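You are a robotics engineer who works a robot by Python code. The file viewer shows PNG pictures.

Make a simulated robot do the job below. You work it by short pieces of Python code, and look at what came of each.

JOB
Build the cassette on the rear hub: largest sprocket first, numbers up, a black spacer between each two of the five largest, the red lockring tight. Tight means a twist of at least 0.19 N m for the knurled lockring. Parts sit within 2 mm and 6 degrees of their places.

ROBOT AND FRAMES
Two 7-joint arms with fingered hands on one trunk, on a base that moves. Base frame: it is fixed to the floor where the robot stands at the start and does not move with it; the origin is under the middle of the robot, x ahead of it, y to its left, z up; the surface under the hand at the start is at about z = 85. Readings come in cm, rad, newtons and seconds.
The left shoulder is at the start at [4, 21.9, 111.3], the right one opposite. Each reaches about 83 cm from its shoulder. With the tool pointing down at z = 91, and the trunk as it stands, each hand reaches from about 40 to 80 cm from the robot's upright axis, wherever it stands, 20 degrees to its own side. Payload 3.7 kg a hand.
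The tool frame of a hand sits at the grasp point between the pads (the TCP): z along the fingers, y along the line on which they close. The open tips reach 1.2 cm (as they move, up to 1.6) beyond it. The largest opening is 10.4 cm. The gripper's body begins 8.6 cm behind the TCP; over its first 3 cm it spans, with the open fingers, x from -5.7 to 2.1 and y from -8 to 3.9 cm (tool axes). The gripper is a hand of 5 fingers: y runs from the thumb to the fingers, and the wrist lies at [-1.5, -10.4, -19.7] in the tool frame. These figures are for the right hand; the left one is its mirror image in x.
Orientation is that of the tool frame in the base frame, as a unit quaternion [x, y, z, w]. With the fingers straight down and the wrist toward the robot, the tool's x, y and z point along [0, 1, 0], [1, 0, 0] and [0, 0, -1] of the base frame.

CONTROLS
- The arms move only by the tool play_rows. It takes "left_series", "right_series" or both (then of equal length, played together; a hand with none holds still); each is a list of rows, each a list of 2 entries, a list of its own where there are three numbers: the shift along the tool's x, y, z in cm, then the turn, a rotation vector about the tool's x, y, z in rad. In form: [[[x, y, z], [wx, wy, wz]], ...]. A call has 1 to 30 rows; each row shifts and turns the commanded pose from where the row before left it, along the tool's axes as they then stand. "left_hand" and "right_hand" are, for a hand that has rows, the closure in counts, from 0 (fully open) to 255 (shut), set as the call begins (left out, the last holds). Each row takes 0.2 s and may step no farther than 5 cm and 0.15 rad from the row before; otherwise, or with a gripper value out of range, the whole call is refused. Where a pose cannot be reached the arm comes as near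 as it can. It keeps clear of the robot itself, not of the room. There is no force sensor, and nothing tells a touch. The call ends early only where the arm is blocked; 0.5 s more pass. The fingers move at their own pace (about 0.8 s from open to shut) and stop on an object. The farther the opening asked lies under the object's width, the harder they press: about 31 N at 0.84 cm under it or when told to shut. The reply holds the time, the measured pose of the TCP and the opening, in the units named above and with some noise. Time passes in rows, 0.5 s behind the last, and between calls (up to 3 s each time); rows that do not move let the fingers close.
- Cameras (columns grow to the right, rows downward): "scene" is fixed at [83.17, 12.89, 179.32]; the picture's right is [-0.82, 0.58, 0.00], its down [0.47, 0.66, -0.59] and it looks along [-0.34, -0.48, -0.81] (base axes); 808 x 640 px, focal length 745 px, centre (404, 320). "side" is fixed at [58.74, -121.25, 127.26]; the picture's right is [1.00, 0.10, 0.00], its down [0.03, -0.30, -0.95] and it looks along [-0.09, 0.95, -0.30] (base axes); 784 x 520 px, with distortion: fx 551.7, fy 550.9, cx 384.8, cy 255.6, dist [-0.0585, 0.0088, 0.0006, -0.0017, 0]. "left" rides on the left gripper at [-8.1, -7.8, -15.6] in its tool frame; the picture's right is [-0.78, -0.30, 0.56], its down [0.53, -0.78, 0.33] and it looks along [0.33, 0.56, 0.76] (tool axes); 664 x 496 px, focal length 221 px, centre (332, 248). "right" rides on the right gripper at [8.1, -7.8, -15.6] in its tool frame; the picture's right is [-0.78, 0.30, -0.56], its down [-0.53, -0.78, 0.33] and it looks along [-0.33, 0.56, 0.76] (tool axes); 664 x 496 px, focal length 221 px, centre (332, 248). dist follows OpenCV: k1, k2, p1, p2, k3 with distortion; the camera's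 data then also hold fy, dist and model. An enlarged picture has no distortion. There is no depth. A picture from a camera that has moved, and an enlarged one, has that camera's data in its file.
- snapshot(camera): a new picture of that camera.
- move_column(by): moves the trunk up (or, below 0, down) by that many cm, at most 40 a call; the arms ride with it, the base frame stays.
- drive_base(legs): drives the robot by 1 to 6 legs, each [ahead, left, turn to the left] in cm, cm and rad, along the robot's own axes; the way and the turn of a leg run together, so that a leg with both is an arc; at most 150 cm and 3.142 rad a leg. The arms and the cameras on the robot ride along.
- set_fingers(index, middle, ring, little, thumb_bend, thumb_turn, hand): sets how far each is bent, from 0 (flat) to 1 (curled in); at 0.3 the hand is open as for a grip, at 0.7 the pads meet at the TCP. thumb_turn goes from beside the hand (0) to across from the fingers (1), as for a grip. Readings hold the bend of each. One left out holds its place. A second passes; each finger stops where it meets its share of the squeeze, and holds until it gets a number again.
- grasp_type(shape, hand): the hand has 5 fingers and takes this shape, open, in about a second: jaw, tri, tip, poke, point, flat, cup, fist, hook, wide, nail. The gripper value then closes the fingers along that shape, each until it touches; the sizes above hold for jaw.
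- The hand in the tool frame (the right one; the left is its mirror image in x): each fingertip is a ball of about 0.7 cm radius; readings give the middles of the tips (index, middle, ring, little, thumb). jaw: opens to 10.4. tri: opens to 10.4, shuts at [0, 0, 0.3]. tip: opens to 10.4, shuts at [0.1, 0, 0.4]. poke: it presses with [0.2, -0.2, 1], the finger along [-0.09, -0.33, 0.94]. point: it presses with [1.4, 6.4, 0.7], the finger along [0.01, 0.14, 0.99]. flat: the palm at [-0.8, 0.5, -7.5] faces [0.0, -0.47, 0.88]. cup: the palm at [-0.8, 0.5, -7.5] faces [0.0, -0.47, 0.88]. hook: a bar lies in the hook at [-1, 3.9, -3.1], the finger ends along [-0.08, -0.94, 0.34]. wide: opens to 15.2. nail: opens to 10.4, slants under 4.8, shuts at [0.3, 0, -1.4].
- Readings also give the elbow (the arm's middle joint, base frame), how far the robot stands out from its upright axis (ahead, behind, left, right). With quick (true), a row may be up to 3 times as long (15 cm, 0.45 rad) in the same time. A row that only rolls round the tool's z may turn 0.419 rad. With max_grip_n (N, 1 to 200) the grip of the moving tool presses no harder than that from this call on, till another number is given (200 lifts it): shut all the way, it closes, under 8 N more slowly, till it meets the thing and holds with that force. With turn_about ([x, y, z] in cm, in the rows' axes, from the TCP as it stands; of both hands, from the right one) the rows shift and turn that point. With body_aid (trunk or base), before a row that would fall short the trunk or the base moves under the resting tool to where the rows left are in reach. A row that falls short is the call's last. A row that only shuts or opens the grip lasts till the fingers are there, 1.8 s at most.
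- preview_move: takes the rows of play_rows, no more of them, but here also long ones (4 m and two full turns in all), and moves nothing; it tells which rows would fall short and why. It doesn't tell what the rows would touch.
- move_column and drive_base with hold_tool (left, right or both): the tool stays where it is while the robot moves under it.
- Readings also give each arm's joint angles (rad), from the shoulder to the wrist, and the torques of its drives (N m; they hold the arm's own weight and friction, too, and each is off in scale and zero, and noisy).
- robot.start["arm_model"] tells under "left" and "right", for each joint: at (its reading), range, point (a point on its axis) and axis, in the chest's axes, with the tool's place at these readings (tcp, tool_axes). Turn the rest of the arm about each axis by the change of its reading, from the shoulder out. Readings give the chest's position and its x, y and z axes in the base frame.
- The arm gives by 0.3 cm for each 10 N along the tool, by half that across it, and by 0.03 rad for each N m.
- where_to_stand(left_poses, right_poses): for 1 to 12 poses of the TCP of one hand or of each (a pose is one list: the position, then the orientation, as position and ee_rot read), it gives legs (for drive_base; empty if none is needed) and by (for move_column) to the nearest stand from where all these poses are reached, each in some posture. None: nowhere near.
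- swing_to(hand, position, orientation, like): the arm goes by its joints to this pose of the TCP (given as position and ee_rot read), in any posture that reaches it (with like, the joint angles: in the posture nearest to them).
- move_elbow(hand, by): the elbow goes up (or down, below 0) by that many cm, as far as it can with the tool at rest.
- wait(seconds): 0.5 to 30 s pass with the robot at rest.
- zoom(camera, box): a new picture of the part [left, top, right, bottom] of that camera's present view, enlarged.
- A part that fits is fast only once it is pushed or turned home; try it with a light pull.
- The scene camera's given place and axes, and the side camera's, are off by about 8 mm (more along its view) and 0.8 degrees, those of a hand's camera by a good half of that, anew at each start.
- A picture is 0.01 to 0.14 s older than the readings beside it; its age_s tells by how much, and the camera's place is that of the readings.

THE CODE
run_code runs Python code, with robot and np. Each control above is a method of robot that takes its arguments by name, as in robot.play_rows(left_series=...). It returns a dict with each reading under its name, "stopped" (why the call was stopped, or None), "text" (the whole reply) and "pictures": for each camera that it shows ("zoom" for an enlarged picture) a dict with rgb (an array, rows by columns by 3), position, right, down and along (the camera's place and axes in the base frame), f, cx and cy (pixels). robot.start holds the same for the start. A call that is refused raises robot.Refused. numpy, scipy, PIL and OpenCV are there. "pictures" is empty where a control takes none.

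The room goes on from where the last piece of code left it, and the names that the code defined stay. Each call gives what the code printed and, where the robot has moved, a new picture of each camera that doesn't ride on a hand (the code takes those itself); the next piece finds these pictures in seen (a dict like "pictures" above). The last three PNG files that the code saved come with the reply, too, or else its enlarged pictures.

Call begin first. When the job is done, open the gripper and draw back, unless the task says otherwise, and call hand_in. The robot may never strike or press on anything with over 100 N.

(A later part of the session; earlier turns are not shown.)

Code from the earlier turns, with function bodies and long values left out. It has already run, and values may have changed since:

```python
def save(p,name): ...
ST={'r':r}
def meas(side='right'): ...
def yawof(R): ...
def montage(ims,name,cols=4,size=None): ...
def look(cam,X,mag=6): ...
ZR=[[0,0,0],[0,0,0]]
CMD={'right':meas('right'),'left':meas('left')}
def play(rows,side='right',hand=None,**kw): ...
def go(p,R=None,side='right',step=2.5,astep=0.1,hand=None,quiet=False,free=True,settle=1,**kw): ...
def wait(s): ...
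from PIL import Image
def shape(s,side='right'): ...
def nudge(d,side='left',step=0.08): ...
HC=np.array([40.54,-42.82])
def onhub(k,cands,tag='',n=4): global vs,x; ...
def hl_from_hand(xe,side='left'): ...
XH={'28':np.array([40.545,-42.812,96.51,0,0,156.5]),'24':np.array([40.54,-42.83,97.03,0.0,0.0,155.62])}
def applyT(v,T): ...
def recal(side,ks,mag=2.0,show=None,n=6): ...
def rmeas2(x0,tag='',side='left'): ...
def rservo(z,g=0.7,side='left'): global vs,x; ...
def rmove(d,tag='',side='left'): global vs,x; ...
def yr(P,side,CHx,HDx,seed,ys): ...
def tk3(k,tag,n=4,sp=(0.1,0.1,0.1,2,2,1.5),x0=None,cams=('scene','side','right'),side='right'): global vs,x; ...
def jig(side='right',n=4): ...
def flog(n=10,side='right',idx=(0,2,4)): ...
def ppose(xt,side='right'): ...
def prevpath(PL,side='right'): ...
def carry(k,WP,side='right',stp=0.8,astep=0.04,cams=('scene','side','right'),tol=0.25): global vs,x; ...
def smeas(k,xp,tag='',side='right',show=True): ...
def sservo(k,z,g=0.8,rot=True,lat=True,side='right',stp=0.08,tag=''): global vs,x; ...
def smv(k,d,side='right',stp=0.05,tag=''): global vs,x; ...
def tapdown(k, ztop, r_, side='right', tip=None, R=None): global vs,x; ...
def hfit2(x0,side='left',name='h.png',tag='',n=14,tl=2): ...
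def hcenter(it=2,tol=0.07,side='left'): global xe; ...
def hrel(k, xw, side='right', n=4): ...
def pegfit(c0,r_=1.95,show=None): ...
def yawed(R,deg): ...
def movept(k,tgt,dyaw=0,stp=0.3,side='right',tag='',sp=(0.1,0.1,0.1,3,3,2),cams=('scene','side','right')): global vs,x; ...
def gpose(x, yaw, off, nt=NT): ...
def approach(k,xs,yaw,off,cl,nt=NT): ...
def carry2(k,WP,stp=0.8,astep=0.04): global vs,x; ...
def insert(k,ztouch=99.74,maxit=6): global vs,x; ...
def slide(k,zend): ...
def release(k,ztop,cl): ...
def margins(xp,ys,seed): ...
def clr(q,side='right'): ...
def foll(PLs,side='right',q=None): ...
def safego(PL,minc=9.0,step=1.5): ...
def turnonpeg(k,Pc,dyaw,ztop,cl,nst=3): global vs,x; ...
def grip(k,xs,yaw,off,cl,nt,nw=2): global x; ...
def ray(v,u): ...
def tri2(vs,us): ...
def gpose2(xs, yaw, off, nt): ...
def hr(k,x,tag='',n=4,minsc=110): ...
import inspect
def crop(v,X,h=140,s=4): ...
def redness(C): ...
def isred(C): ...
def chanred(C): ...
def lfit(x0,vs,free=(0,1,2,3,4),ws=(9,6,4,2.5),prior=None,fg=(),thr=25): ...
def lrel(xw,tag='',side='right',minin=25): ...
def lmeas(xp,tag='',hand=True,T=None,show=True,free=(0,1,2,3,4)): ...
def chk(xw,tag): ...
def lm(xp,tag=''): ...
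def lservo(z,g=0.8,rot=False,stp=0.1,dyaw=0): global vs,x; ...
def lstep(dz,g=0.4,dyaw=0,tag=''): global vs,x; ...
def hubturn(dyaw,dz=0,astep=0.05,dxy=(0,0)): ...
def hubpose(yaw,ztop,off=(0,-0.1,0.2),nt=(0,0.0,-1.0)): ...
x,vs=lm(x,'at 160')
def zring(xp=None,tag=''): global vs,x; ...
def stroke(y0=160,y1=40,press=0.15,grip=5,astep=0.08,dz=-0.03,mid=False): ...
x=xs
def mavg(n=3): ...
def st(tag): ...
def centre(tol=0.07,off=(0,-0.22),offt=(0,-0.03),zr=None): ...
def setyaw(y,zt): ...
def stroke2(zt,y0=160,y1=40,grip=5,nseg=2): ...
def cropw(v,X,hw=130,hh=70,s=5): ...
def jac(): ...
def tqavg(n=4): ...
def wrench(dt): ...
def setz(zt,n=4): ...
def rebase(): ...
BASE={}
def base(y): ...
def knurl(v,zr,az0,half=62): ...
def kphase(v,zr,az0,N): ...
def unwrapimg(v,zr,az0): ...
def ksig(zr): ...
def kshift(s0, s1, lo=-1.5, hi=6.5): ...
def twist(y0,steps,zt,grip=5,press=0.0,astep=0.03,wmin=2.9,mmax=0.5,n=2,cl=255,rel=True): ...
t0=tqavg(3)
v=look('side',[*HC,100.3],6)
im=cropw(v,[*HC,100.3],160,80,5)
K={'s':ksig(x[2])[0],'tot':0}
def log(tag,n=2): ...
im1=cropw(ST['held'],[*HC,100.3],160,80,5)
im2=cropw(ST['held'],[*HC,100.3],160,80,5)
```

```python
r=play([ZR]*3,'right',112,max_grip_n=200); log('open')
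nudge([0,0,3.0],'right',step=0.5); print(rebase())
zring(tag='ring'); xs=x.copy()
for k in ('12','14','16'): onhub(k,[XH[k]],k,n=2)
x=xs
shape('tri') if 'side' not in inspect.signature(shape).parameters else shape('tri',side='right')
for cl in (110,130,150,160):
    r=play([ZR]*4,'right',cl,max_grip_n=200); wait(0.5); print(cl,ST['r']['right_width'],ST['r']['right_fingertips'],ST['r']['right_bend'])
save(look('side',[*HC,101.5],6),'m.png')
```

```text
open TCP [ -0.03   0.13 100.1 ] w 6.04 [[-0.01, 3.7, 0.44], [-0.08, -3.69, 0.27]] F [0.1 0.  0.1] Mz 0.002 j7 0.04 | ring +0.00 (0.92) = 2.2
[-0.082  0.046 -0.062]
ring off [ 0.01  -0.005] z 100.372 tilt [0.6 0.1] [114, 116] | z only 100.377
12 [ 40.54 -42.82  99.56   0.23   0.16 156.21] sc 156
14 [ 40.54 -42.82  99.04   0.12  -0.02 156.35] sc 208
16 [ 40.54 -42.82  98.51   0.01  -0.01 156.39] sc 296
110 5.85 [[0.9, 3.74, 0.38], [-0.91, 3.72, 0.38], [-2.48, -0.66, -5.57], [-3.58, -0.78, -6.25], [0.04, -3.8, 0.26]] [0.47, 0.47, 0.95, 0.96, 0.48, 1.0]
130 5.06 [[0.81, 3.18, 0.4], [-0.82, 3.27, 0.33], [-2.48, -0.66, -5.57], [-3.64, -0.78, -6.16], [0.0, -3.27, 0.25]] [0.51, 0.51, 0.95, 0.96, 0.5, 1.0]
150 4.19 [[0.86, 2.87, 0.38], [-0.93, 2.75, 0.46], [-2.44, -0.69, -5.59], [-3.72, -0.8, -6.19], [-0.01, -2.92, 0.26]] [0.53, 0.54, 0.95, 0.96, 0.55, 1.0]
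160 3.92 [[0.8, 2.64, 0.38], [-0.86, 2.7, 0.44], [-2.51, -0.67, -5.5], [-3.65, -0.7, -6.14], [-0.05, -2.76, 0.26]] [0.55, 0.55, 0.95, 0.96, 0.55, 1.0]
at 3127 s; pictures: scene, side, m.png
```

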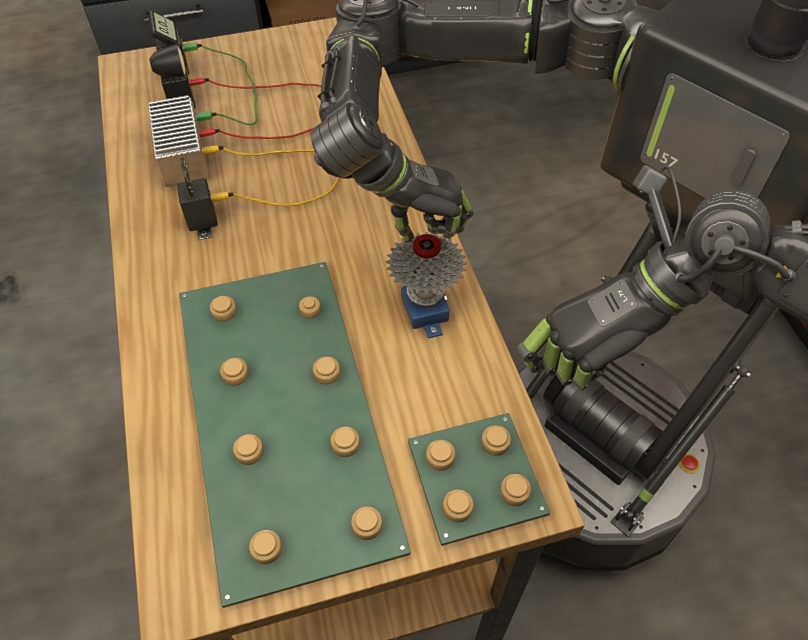

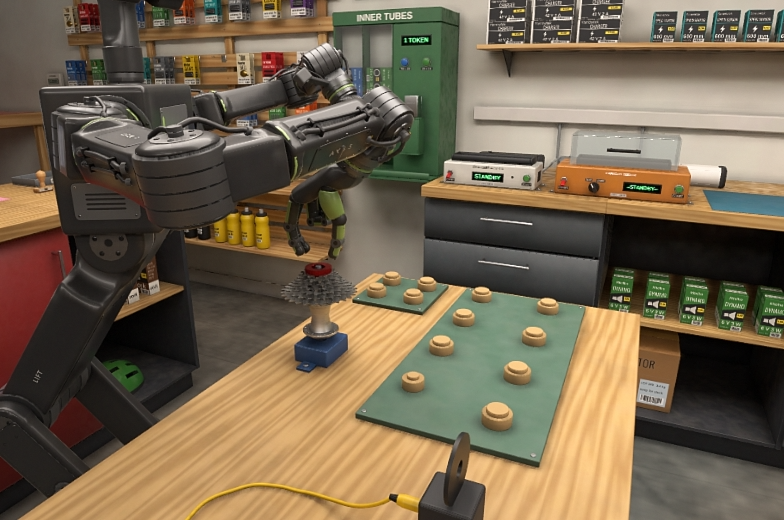

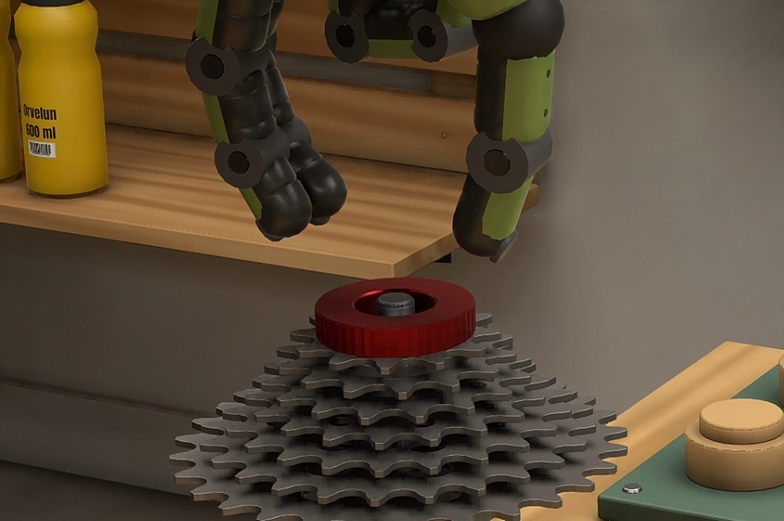

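```python
NTT=np.array([0,0.026,-1.0])
def Rtilt(y): return gpose([0,0,0],y,(0,0,0),NTT)[1]
def setyaw(y,zt):
    p,R=CMD['right']; hubturn(y-yawof(R),zt-p[2],astep=0.12)
    go(CMD['right'][0],Rtilt(y),step=0.1,quiet=True,free=False,settle=0)
r=play([ZR]*3,'right',120,max_grip_n=200)
setyaw(164,101.0); hubturn(-4,0); centre(off=(0,-0.17),offt=(0,0.03),tol=0.06)
r=play([ZR]*4,'right',155,max_grip_n=200); st('preclosed')
def touchdown(Fz=1.8,nmax=10):
    t0=tqavg(3)
    for i in range(nmax):
        nudge([0,0,-0.1 if CMD['right'][0][2]>100.62 else -0.06],'right'); t=tqavg(2); w=wrench(t-t0); r=ST['r']
        print('   cmd z %.2f meas %.2f'%(CMD['right'][0][2],meas('right')[0][2]),'F',w[:3].round(1),'Mz %.3f'%w[5])
        if w[2]>Fz: break
    return t0
t0=touchdown(nmax=12)
def log(tag,n=2):
    t=tqavg(n); r=ST['r']; w=wrench(t-base(yawof(CMD['right'][1]))-DB); pm,Rm=meas('right'); s,v=ksig(x[2]); d,cc=kshift(K['s'],s,-3,4.5); K['s']=s; K['tot']+=d; ST['held']=v
    print('  ',tag,'TCP',np.round(pm-np.r_[HC,0],2),'yaw %.1f'%yawof(Rm),'w %.2f'%r['right_width'],np.array(r['right_fingertips'])[[0,1,4]].tolist(),'F',w[:3].round(1),'Mz %.3f'%w[5],'j7 %.2f'%t[6],'| ring %+.2f (%.2f) = %.1f'%(d,cc,K['tot'])); return t,w,pm
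DB=t0-base(160); print(DB.round(2))
K={'s':ksig(x[2])[0],'tot':0}; log('down'); im1=cropw(ST['held'],[*HC,100.3],160,80,5)
r=play([ZR]*6,'right',255,max_grip_n=5); log('closed 5'); im2=cropw(ST['held'],[*HC,100.3],160,80,5)
montage([im1,im2],'m.png',cols=1)
```

```text
centred [ 0.   -0.17  0.66] TCP [  0.07   0.11 100.94] yaw 160.0 it 3
preclosed TCP-HC [  0.07   0.11 100.94] w 4.16 [[0.79, 2.81, 0.34], [0.02, -2.93, 0.28]] tq [12.12  0.74  5.68  0.15  0.7  -0.12  0.03]
   cmd z 100.87 meas 100.90 F [ 0.1 -0.2 -0. ] Mz 0.004
   cmd z 100.77 meas 100.74 F [ 0.1 -0.1 -0.1] Mz 0.020
   cmd z 100.67 meas 100.74 F [ 0.1 -0.  -0. ] Mz -0.004
   cmd z 100.57 meas 100.56 F [ 0.1 -0.   0.4] Mz 0.007
   cmd z 100.51 meas 100.58 F [ 0.1 -0.1  0.1] Mz -0.004
   cmd z 100.45 meas 100.45 F [ 0.2 -0.1  0.3] Mz 0.022
   cmd z 100.39 meas 100.57 F [ 0.1 -0.1  1.3] Mz -0.010
   cmd z 100.33 meas 100.44 F [ 0.1 -0.2  2.3] Mz -0.008
[0.12 0.42 0.01 0.26 0.02 0.01 0.01]
   down TCP [  0.13   0.09 100.44] yaw 160.0 w 4.17 [[0.83, 2.65, 0.43], [-0.89, 2.75, 0.5], [0.02, -2.93, 0.28]] F [ 0.2 -0.   2.3] Mz 0.009 j7 0.03 | ring +0.00 (0.97) = 0.0
   closed 5 TCP [  0.25  -0.04 100.82] yaw 159.8 w 2.78 [[0.91, 1.98, 0.38], [-0.94, 2.28, 0.31], [0.06, -1.89, 0.2]] F [-1.1  3.6 11.6] Mz 0.000 j7 -0.07 | ring +0.00 (0.95) = 0.0
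at 3156 s; pictures: scene, side, m.png
```

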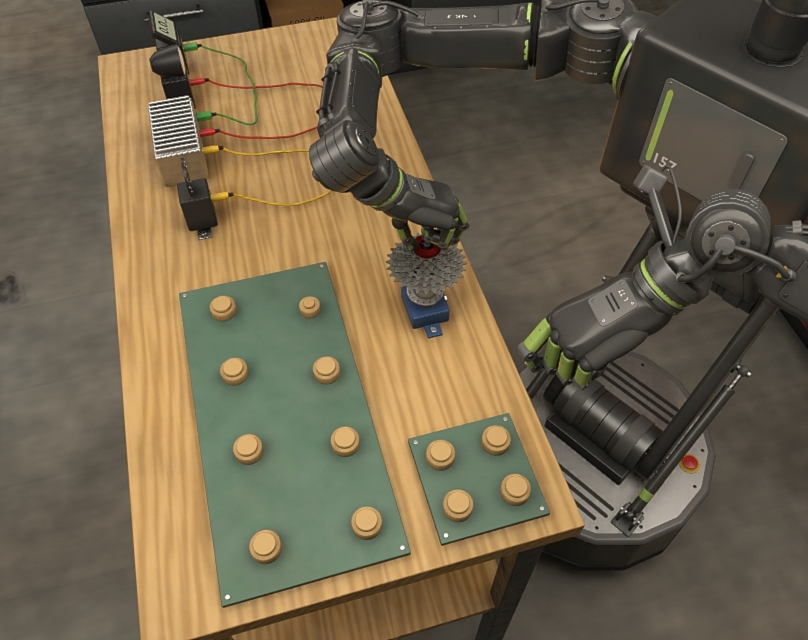

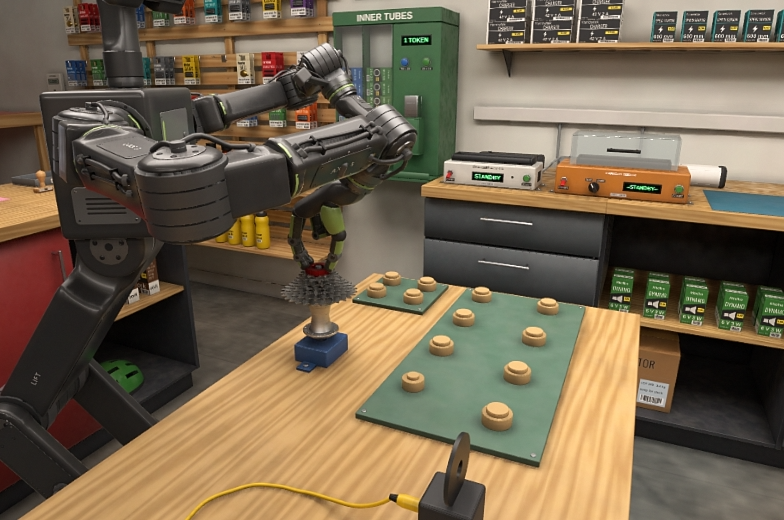

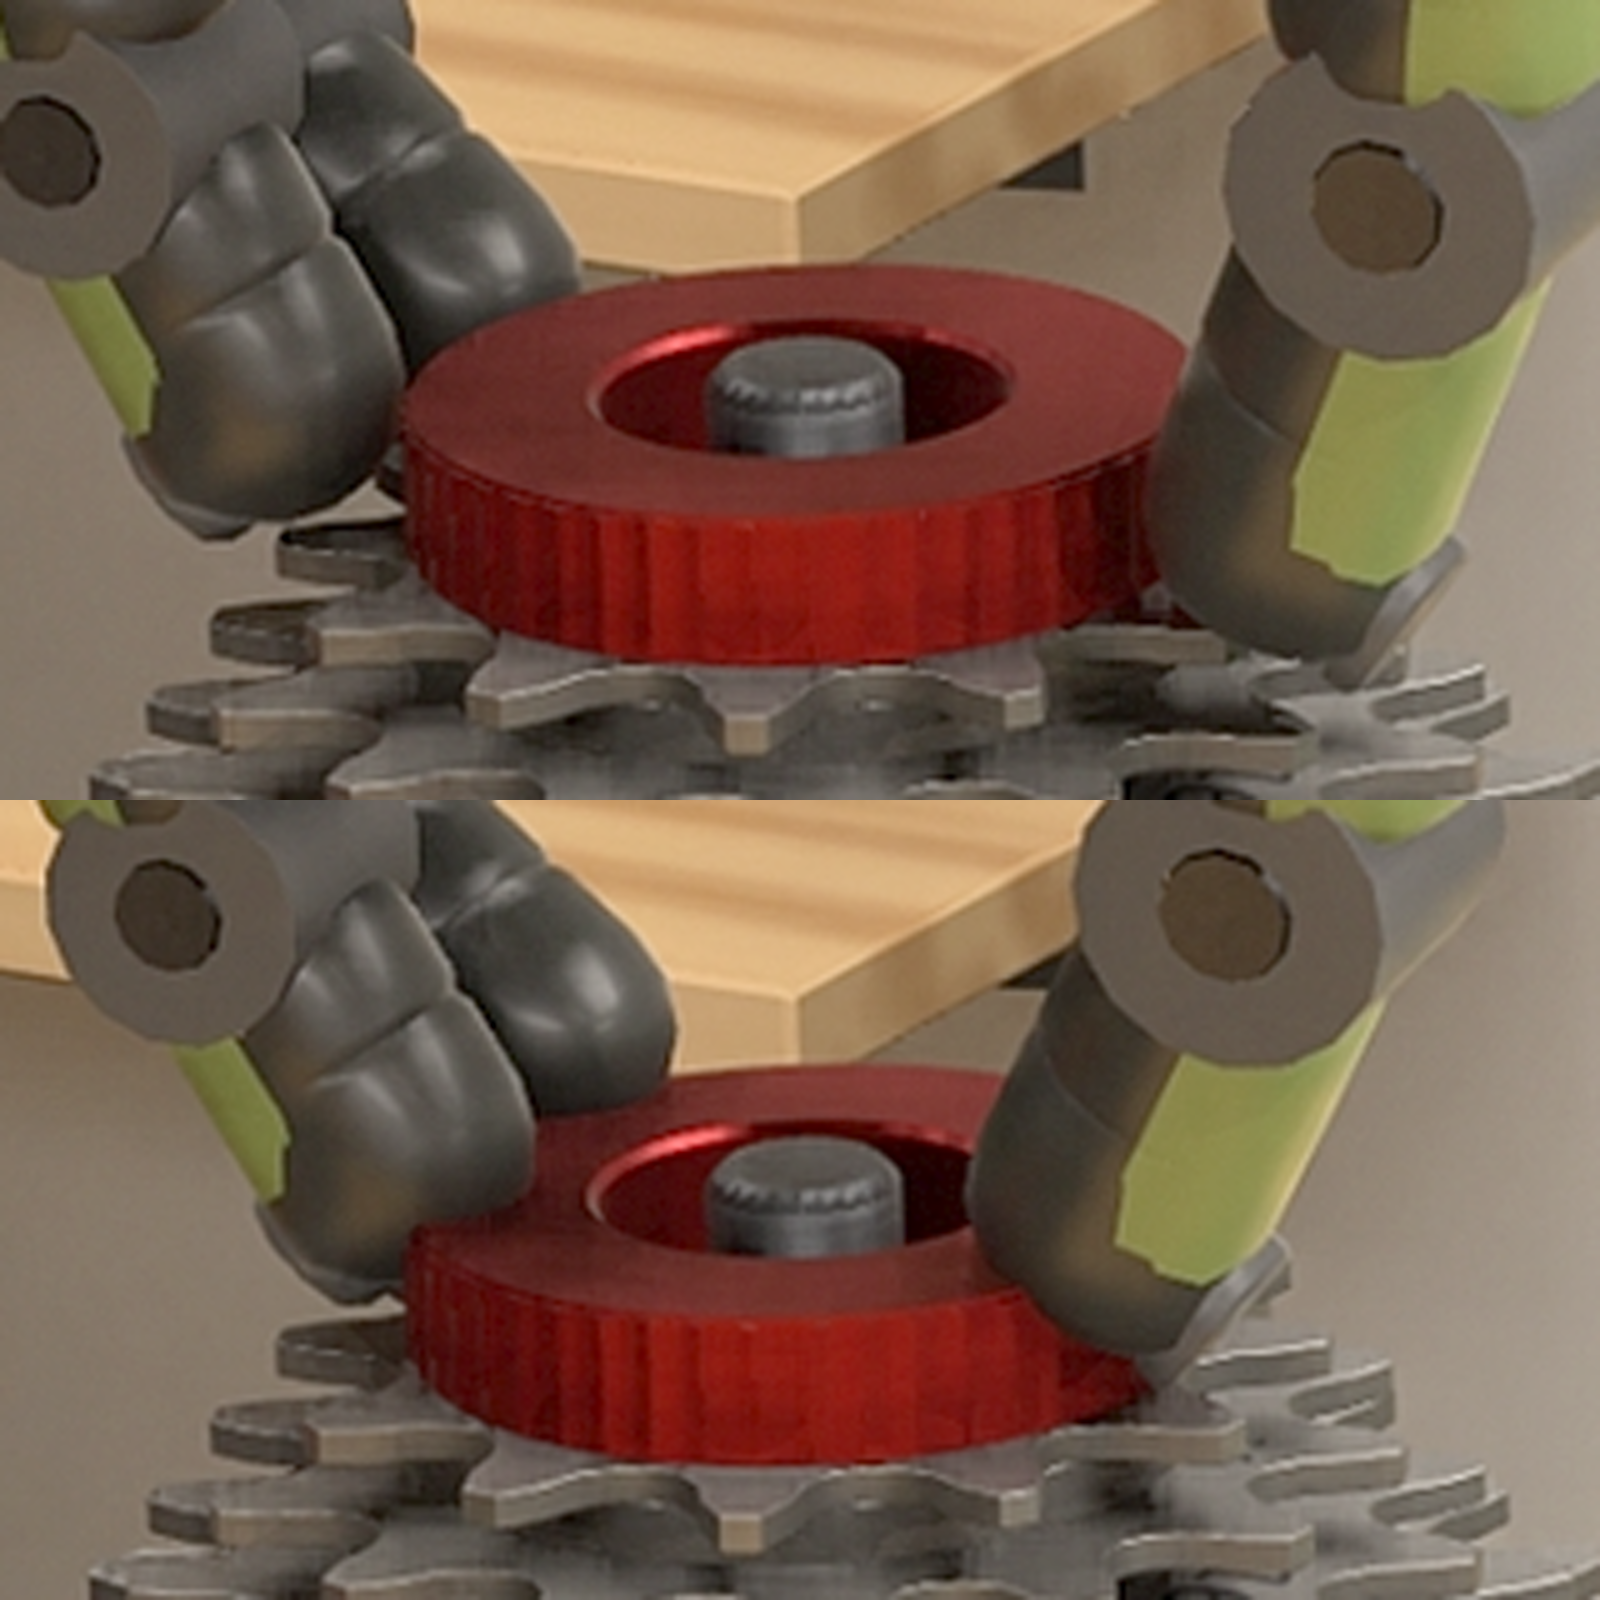

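```python
log('still')
for i in range(8):
    hubturn(-3,0,astep=0.03); t,w,pm=log('%d'%(3*i+3))
    if ST['r']['right_width']<1.9 or w[5]>0.5 or np.linalg.norm(w[:3])>30: break
im1=cropw(ST['held'],[*HC,100.3],160,80,5)
r=play([ZR]*3,'right',120,max_grip_n=200); t2,_,_=log('open'); print(wrench(t-t2).round(3)); im2=cropw(ST['held'],[*HC,100.3],160,80,5)
zring(tag='ring')
montage([im1,im2],'m.png',cols=1)
```

```text
still TCP [  0.26   0.16 100.91] yaw 159.8 w 2.66 [[0.95, 1.84, 0.37], [-0.9, 2.21, 0.44], [0.02, -1.74, 0.23]] F [-1.1  2.4 14.8] Mz -0.042 j7 -0.14 | ring +0.00 (0.96) = 0.0
   3 TCP [  0.26   0.17 100.89] yaw 156.8 w 2.70 [[0.87, 1.89, 0.29], [-0.9, 2.21, 0.44], [0.01, -1.7, 0.18]] F [-0.4  1.6 12.4] Mz -0.003 j7 -0.07 | ring +0.00 (0.95) = 0.0
   6 TCP [  0.24   0.17 100.88] yaw 154.2 w 2.69 [[0.91, 1.96, 0.31], [-0.88, 2.22, 0.28], [-0.1, -1.68, 0.15]] F [-0.7  2.7 12.6] Mz 0.005 j7 -0.06 | ring +0.00 (0.97) = 0.0
   9 TCP [  0.16   0.12 100.86] yaw 151.1 w 2.69 [[0.91, 1.96, 0.31], [-0.88, 2.22, 0.28], [-0.07, -1.66, 0.13]] F [-1.   2.  12.9] Mz 0.024 j7 -0.07 | ring +0.00 (0.96) = 0.0
   12 TCP [  0.17   0.11 100.85] yaw 148.0 w 2.68 [[0.91, 1.96, 0.31], [-0.88, 2.22, 0.28], [-0.21, -1.6, 0.24]] F [-1.2  0.7 10. ] Mz 0.049 j7 -0.04 | ring +0.00 (0.94) = 0.0
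   15 TCP [  0.14   0.15 100.75] yaw 144.9 w 2.64 [[0.9, 1.94, 0.27], [-0.88, 2.22, 0.28], [-0.11, -1.53, 0.22]] F [-0.7  0.9 10.8] Mz 0.004 j7 -0.07 | ring +0.00 (0.96) = 0.0
   18 TCP [  0.15   0.15 100.75] yaw 142.2 w 2.63 [[0.88, 1.82, 0.23], [-0.84, 2.07, 0.34], [-0.11, -1.53, 0.22]] F [ 0.6  1.1 10.4] Mz -0.018 j7 -0.04 | ring +0.00 (0.95) = 0.0
   21 TCP [  0.12   0.11 100.74] yaw 139.2 w 2.62 [[0.93, 1.83, 0.31], [-0.93, 2.26, 0.26], [-0.28, -1.61, 0.22]] F [0.5 0.7 9.9] Mz 0.043 j7 0.01 | ring +0.00 (0.96) = 0.0
   24 TCP [  0.17   0.18 100.84] yaw 136.1 w 2.58 [[0.85, 1.78, 0.32], [-0.86, 2.04, 0.38], [-0.17, -1.62, 0.22]] F [-0.3  1.6 10.9] Mz 0.063 j7 0.00 | ring +0.00 (0.97) = 0.0
   open TCP [  0.2    0.19 100.53] yaw 135.8 w 5.51 [[0.88, 3.6, 0.31], [-0.97, 3.38, 0.42], [0.09, -3.51, 0.32]] F [ 0.  -0.3 -0. ] Mz 0.004 j7 0.04 | ring +0.00 (0.68) = 0.0
[-0.317  1.89  10.906 -0.001  0.     0.059]
ring off [ 0.009 -0.011] z 100.366 tilt [0.6 0.7] [48, 68] | z only 100.372
at 3174 s; pictures: scene, side, m.png
```

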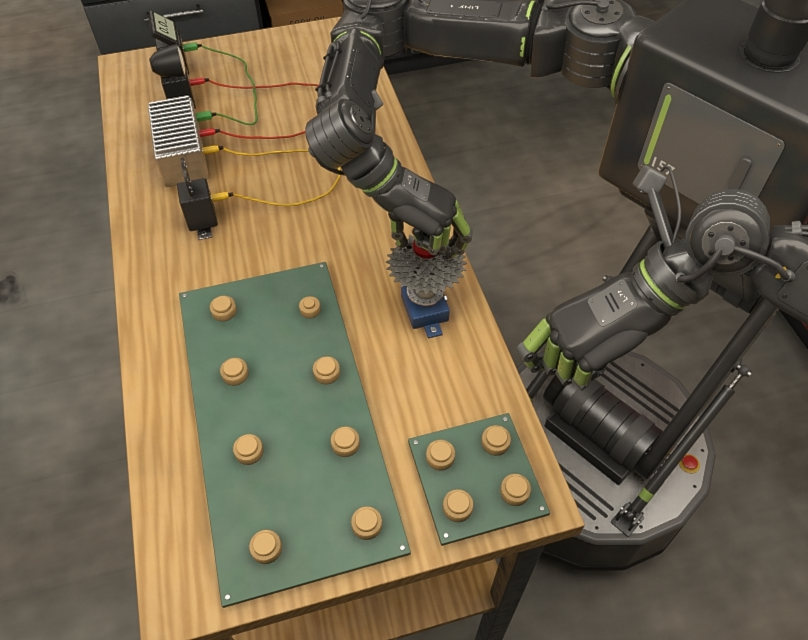

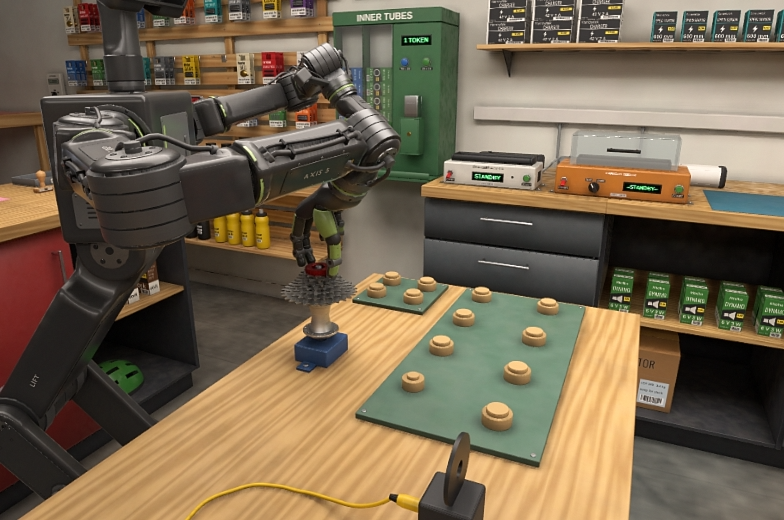

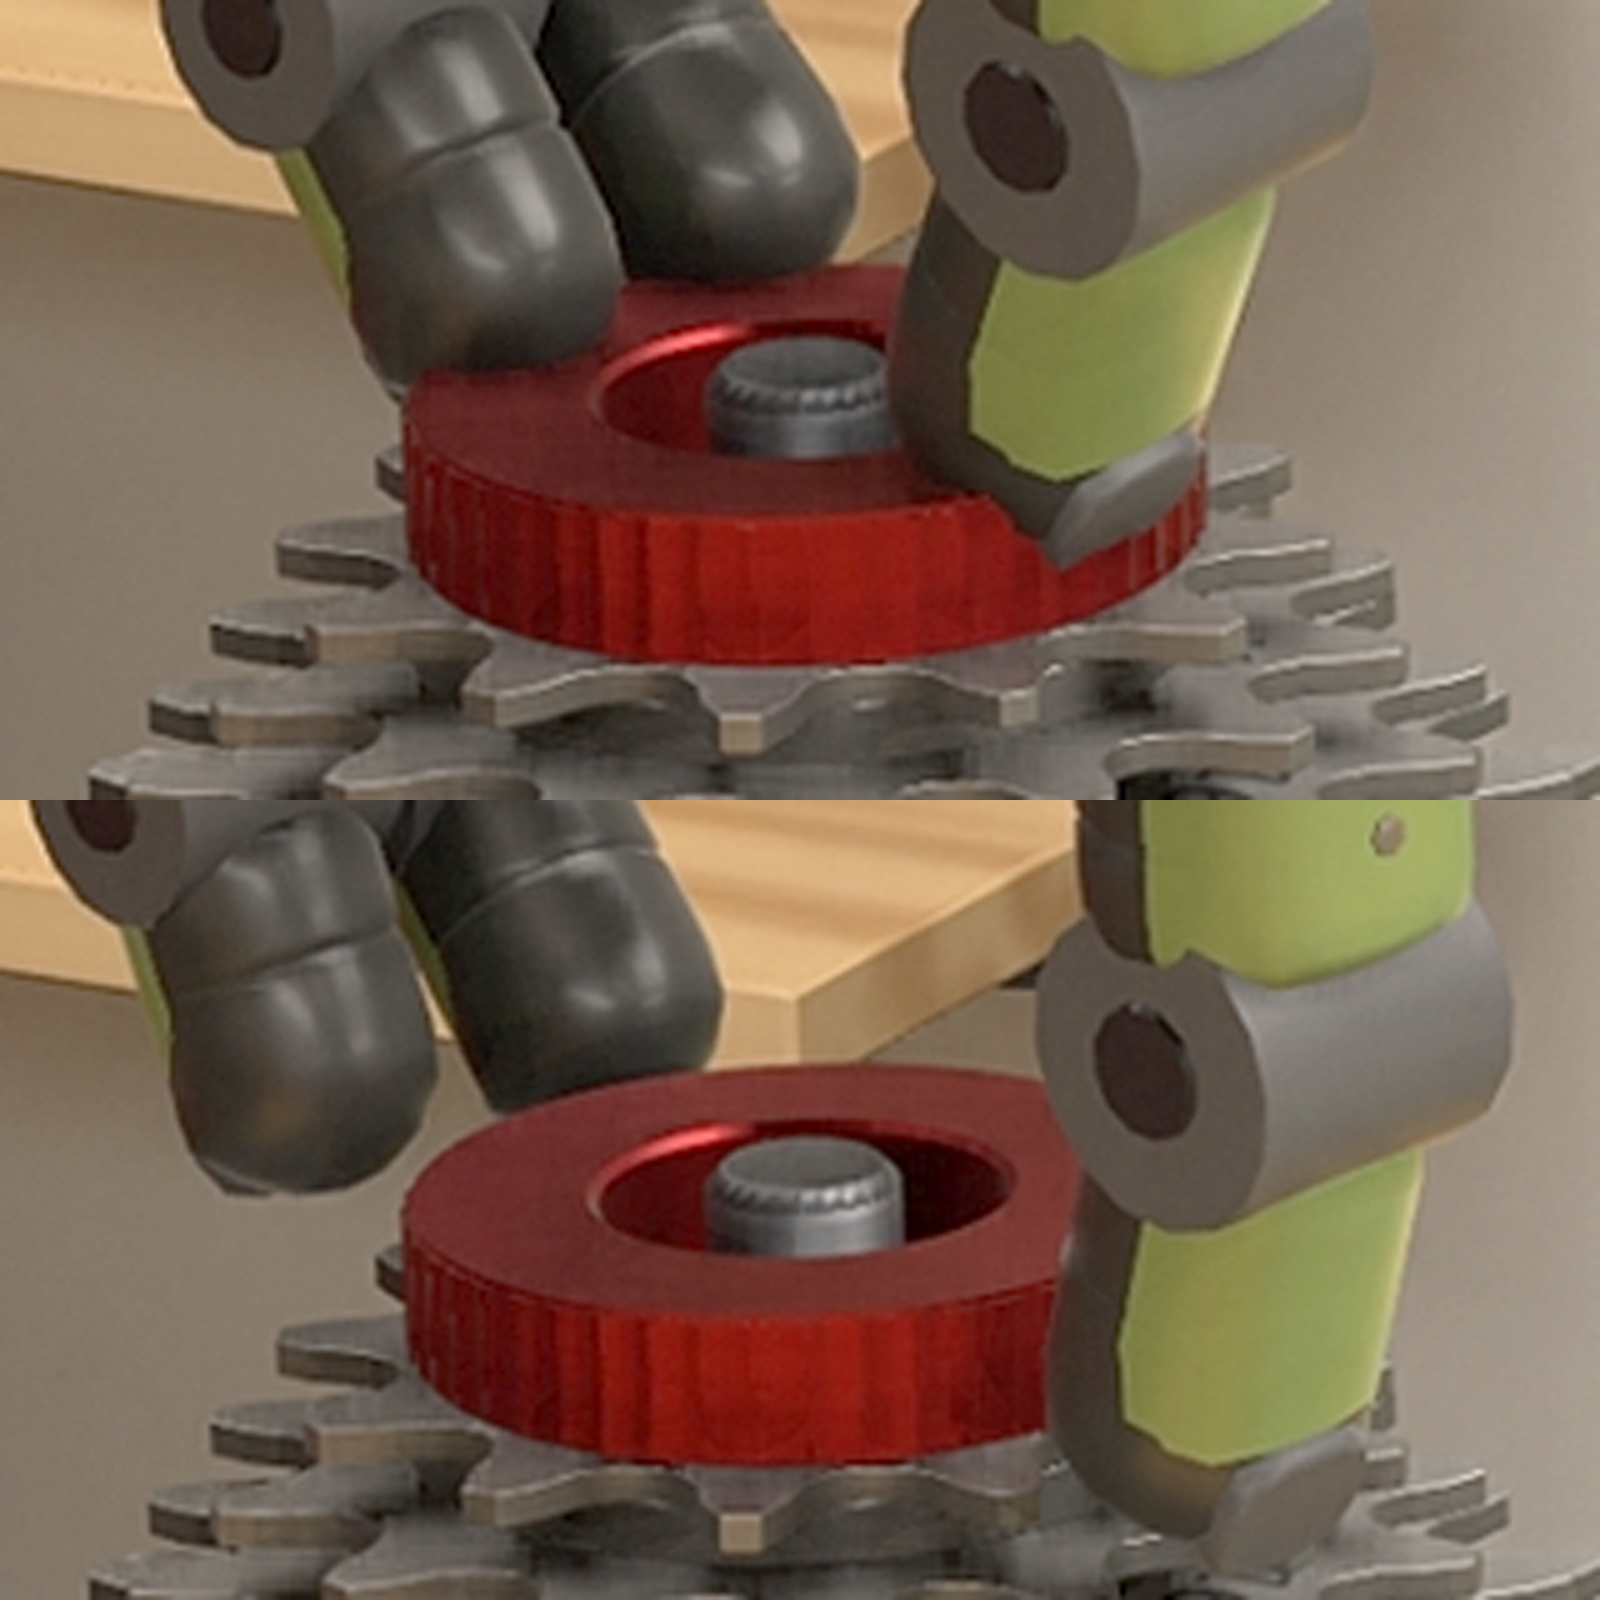

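```python
def prep(y0=160,Fz=6.0,zmin=100.05,pre=155):
    global DB,K
    print('   rebase',rebase().round(2)); setyaw(y0+4,100.9); hubturn(-4,0); centre(off=(0,-0.17),offt=(0,0.03),tol=0.06)
    r=play([ZR]*4,'right',pre,max_grip_n=200); t0=tqavg(3); DB=t0-base(y0)
    nudge([0,0,100.5-CMD['right'][0][2]],'right')
    while CMD['right'][0][2]>zmin:
        nudge([0,0,-0.08],'right'); w=wrench(tqavg(1)-t0)
        if w[2]>Fz: break
    K={'s':ksig(x[2])[0],'tot':0}; print('   cmd z %.2f'%CMD['right'][0][2]); log('down')
prep(); im1=cropw(ST['held'],[*HC,100.3],160,80,5)
r=play([ZR]*5,'right',255,max_grip_n=14); log('closed'); wait(1); log('later'); im2=cropw(ST['held'],[*HC,100.3],160,80,5)
montage([im1,im2],'m.png',cols=1)
```

```text
rebase [0.18 0.2  0.19]
   centred [ 0.02 -0.12  0.45] TCP [  0.14   0.1  100.84] yaw 160.0 it 2
   cmd z 100.10
   down TCP [  0.11   0.11 100.3 ] yaw 160.0 w 4.19 [[0.99, 2.74, 0.44], [-0.92, 2.76, 0.4], [-0.02, -2.89, 0.27]] F [0.  0.1 7.1] Mz 0.014 j7 -0.01 | ring +0.00 (0.98) = 0.0
   closed TCP [ -0.05   0.12 100.12] yaw 160.0 w 2.64 [[0.98, 1.85, 0.37], [-0.91, 1.88, 0.24], [-0.11, -2.18, 0.32]] F [-1.2 -1.9  3.3] Mz 0.003 j7 -0.06 | ring -0.25 (0.95) = -0.2
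   later TCP [ -0.05   0.12 100.12] yaw 160.0 w 2.64 [[0.98, 1.85, 0.37], [-0.91, 1.88, 0.24], [-0.11, -2.18, 0.32]] F [-1.1 -1.7  3.6] Mz 0.013 j7 -0.04 | ring +0.00 (0.98) = -0.2
at 3203 s; pictures: scene, side, m.png
```

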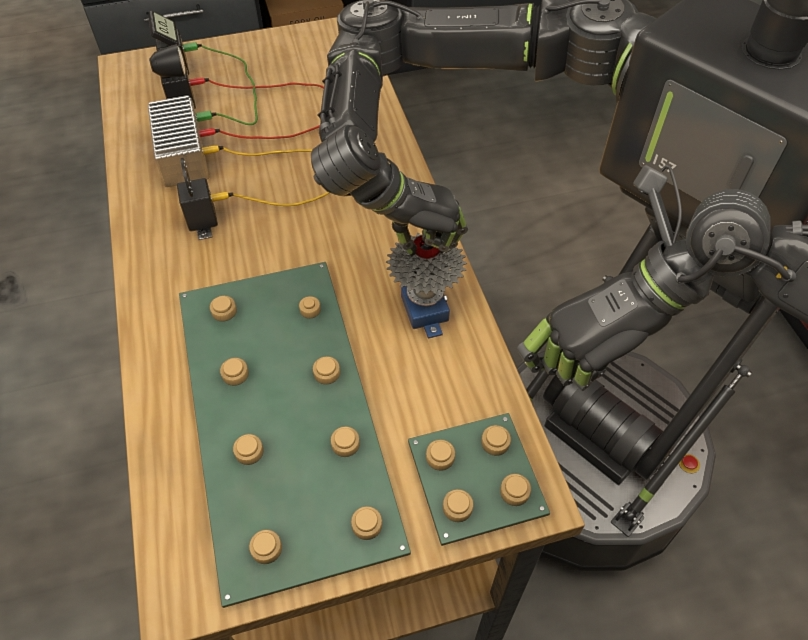

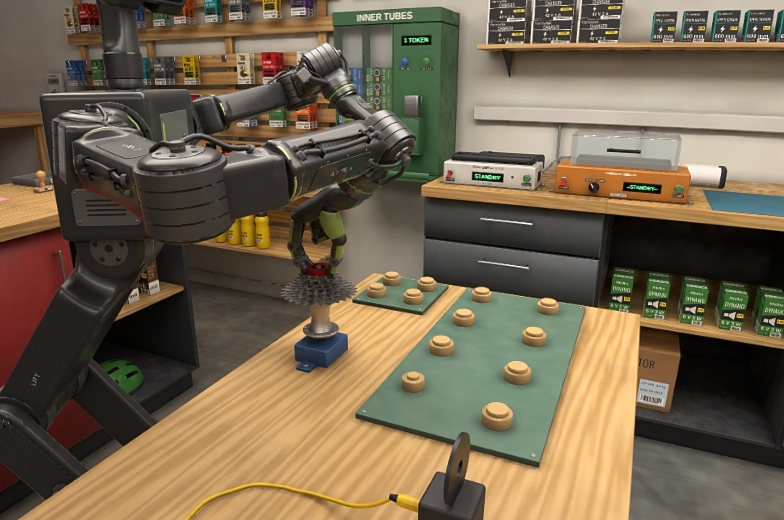

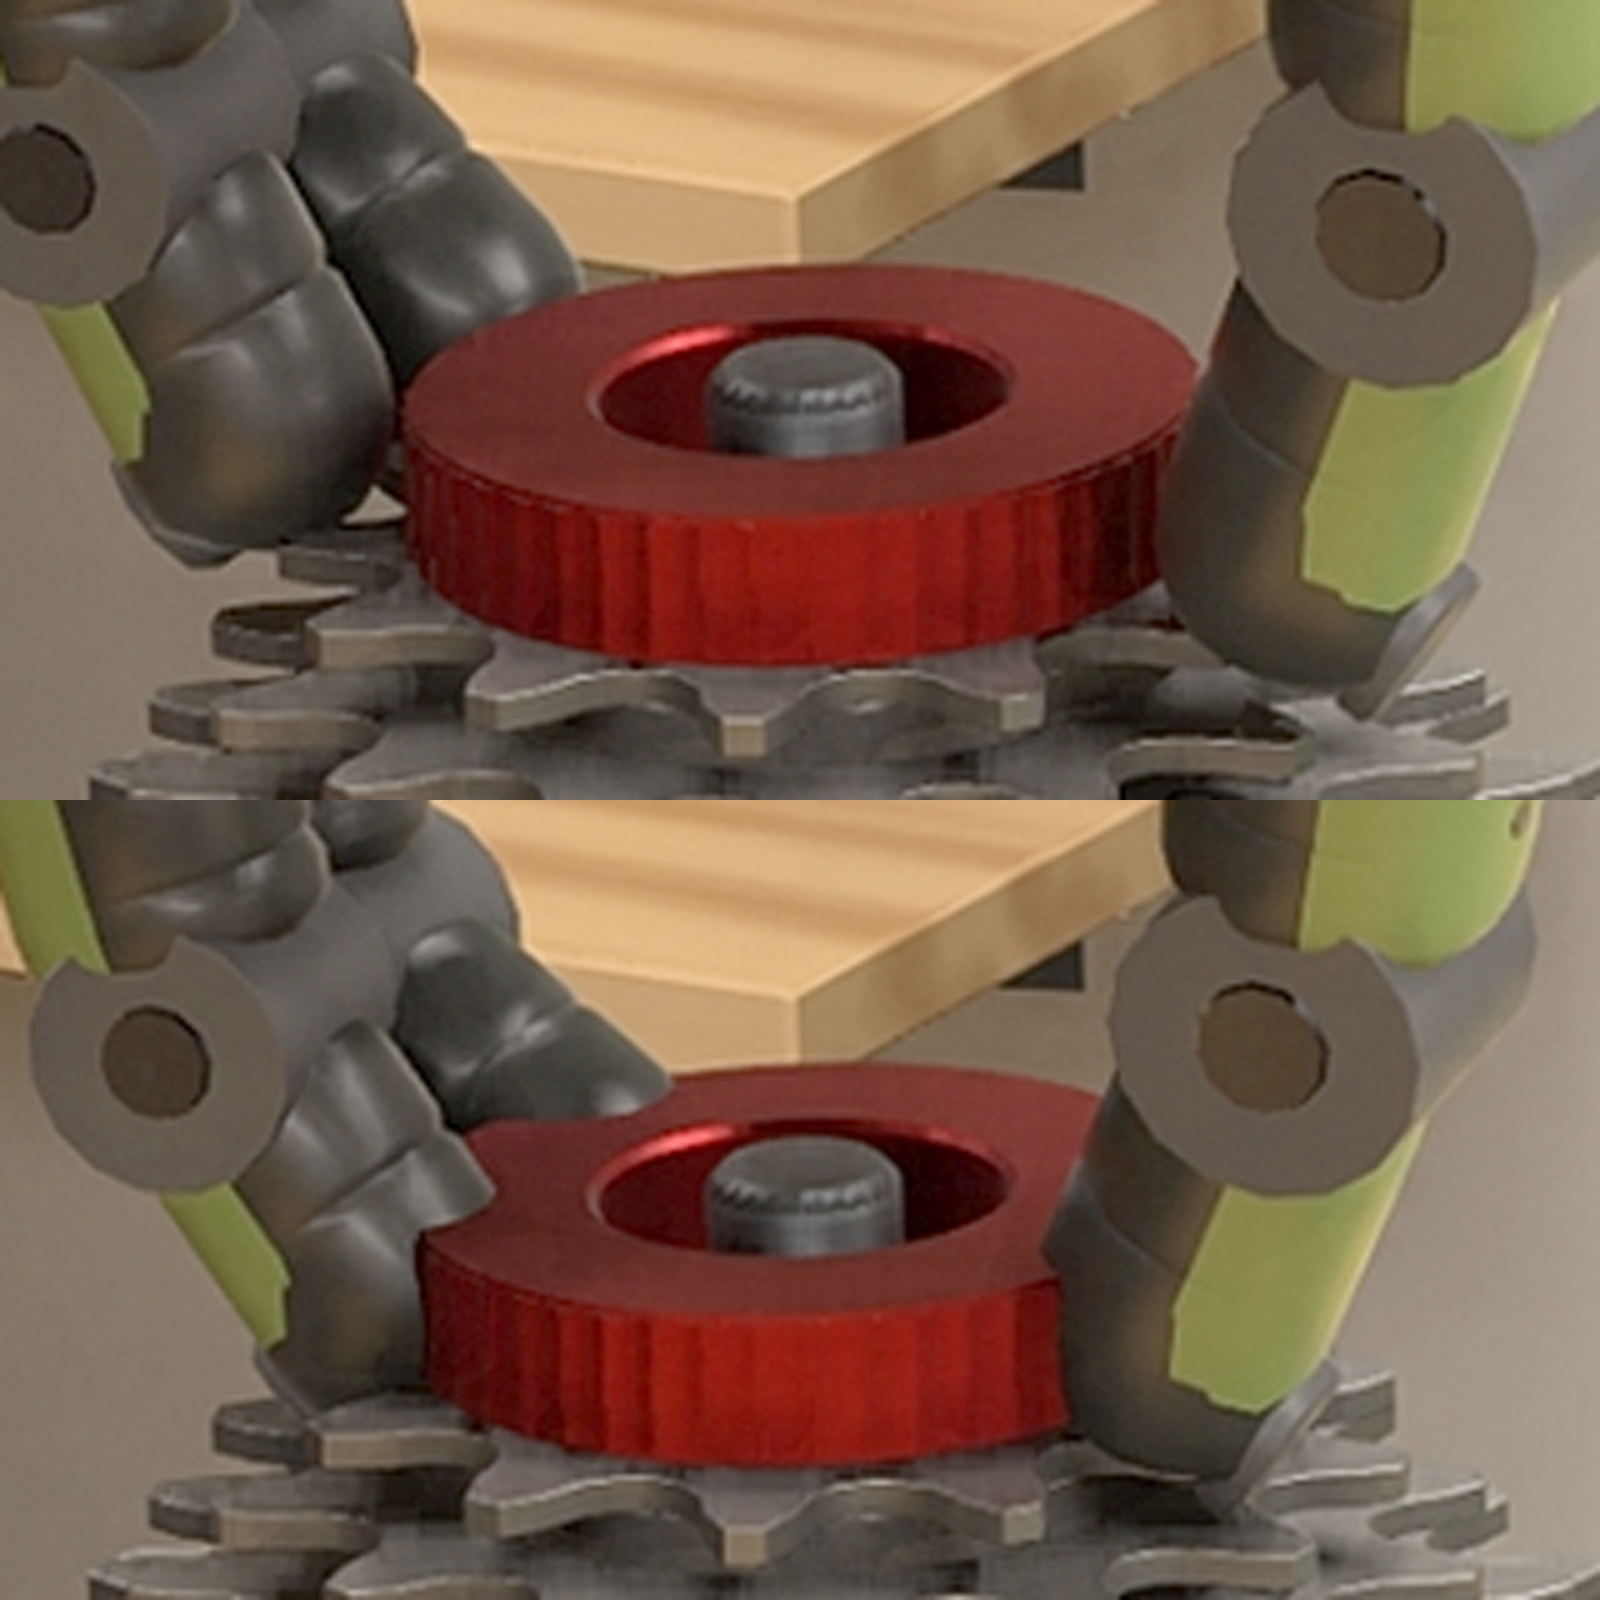

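```python
for i in range(8):
    hubturn(-3,0,astep=0.03); t,w,pm=log('%d'%(3*i+3))
    if ST['r']['right_width']<1.9 or w[5]>0.5 or np.linalg.norm(w[:3])>25: break
im1=cropw(ST['held'],[*HC,100.3],160,80,5)
Image.fromarray(im1).save('m.png')
```

```text
3 TCP [ -0.07   0.1  100.12] yaw 157.3 w 2.67 [[0.94, 1.82, 0.31], [-0.91, 1.88, 0.24], [-0.25, -2.21, 0.16]] F [-0.3 -2.3  1.9] Mz 0.072 j7 0.04 | ring +1.50 (0.95) = 1.2
   6 TCP [ -0.08   0.13 100.1 ] yaw 154.4 w 2.68 [[0.94, 1.82, 0.31], [-0.91, 1.88, 0.24], [-0.11, -2.28, 0.33]] F [-0.4 -2.6  3.6] Mz 0.060 j7 0.01 | ring +3.75 (0.91) = 5.0
   9 TCP [  0.2    0.2  100.12] yaw 151.1 w 2.62 [[1.03, 1.79, 0.42], [-0.85, 1.86, 0.32], [0.02, -2.22, 0.3]] F [ 0.2 -2.1  2.6] Mz -0.067 j7 -0.05 | ring -0.75 (0.89) = 4.2
   12 TCP [  0.17   0.2  100.11] yaw 148.3 w 2.64 [[1.03, 1.79, 0.42], [-0.85, 1.86, 0.32], [0.02, -2.22, 0.3]] F [ 0.7 -2.   2.3] Mz -0.060 j7 -0.03 | ring +3.00 (0.89) = 7.2
   15 TCP [  0.19   0.17 100.14] yaw 144.9 w 2.61 [[1.03, 1.79, 0.42], [-0.97, 1.76, 0.39], [0.06, -2.17, 0.18]] F [ 1.1 -1.5  2.2] Mz -0.025 j7 0.02 | ring +3.50 (0.91) = 10.8
   18 TCP [  0.19   0.14 100.15] yaw 142.2 w 2.64 [[1.03, 1.79, 0.42], [-0.97, 1.76, 0.39], [0.0, -2.25, 0.22]] F [ 1.1 -2.6  1.6] Mz -0.002 j7 0.03 | ring +2.75 (0.94) = 13.5
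   21 TCP [  0.18   0.14 100.15] yaw 139.0 w 2.63 [[1.03, 1.79, 0.42], [-0.97, 1.76, 0.39], [0.0, -2.25, 0.22]] F [-0.7 -2.4  3.6] Mz 0.003 j7 -0.05 | ring +2.50 (0.93) = 16.0
   24 TCP [  0.14  -0.01 100.21] yaw 136.2 w 2.65 [[0.99, 1.95, 0.35], [-1.09, 1.85, 0.37], [-0.12, -2.01, 0.29]] F [-1.3 -1.2  3.3] Mz 0.027 j7 -0.03 | ring +2.00 (0.77) = 18.0
at 3231 s; pictures: scene, side, m.png
```

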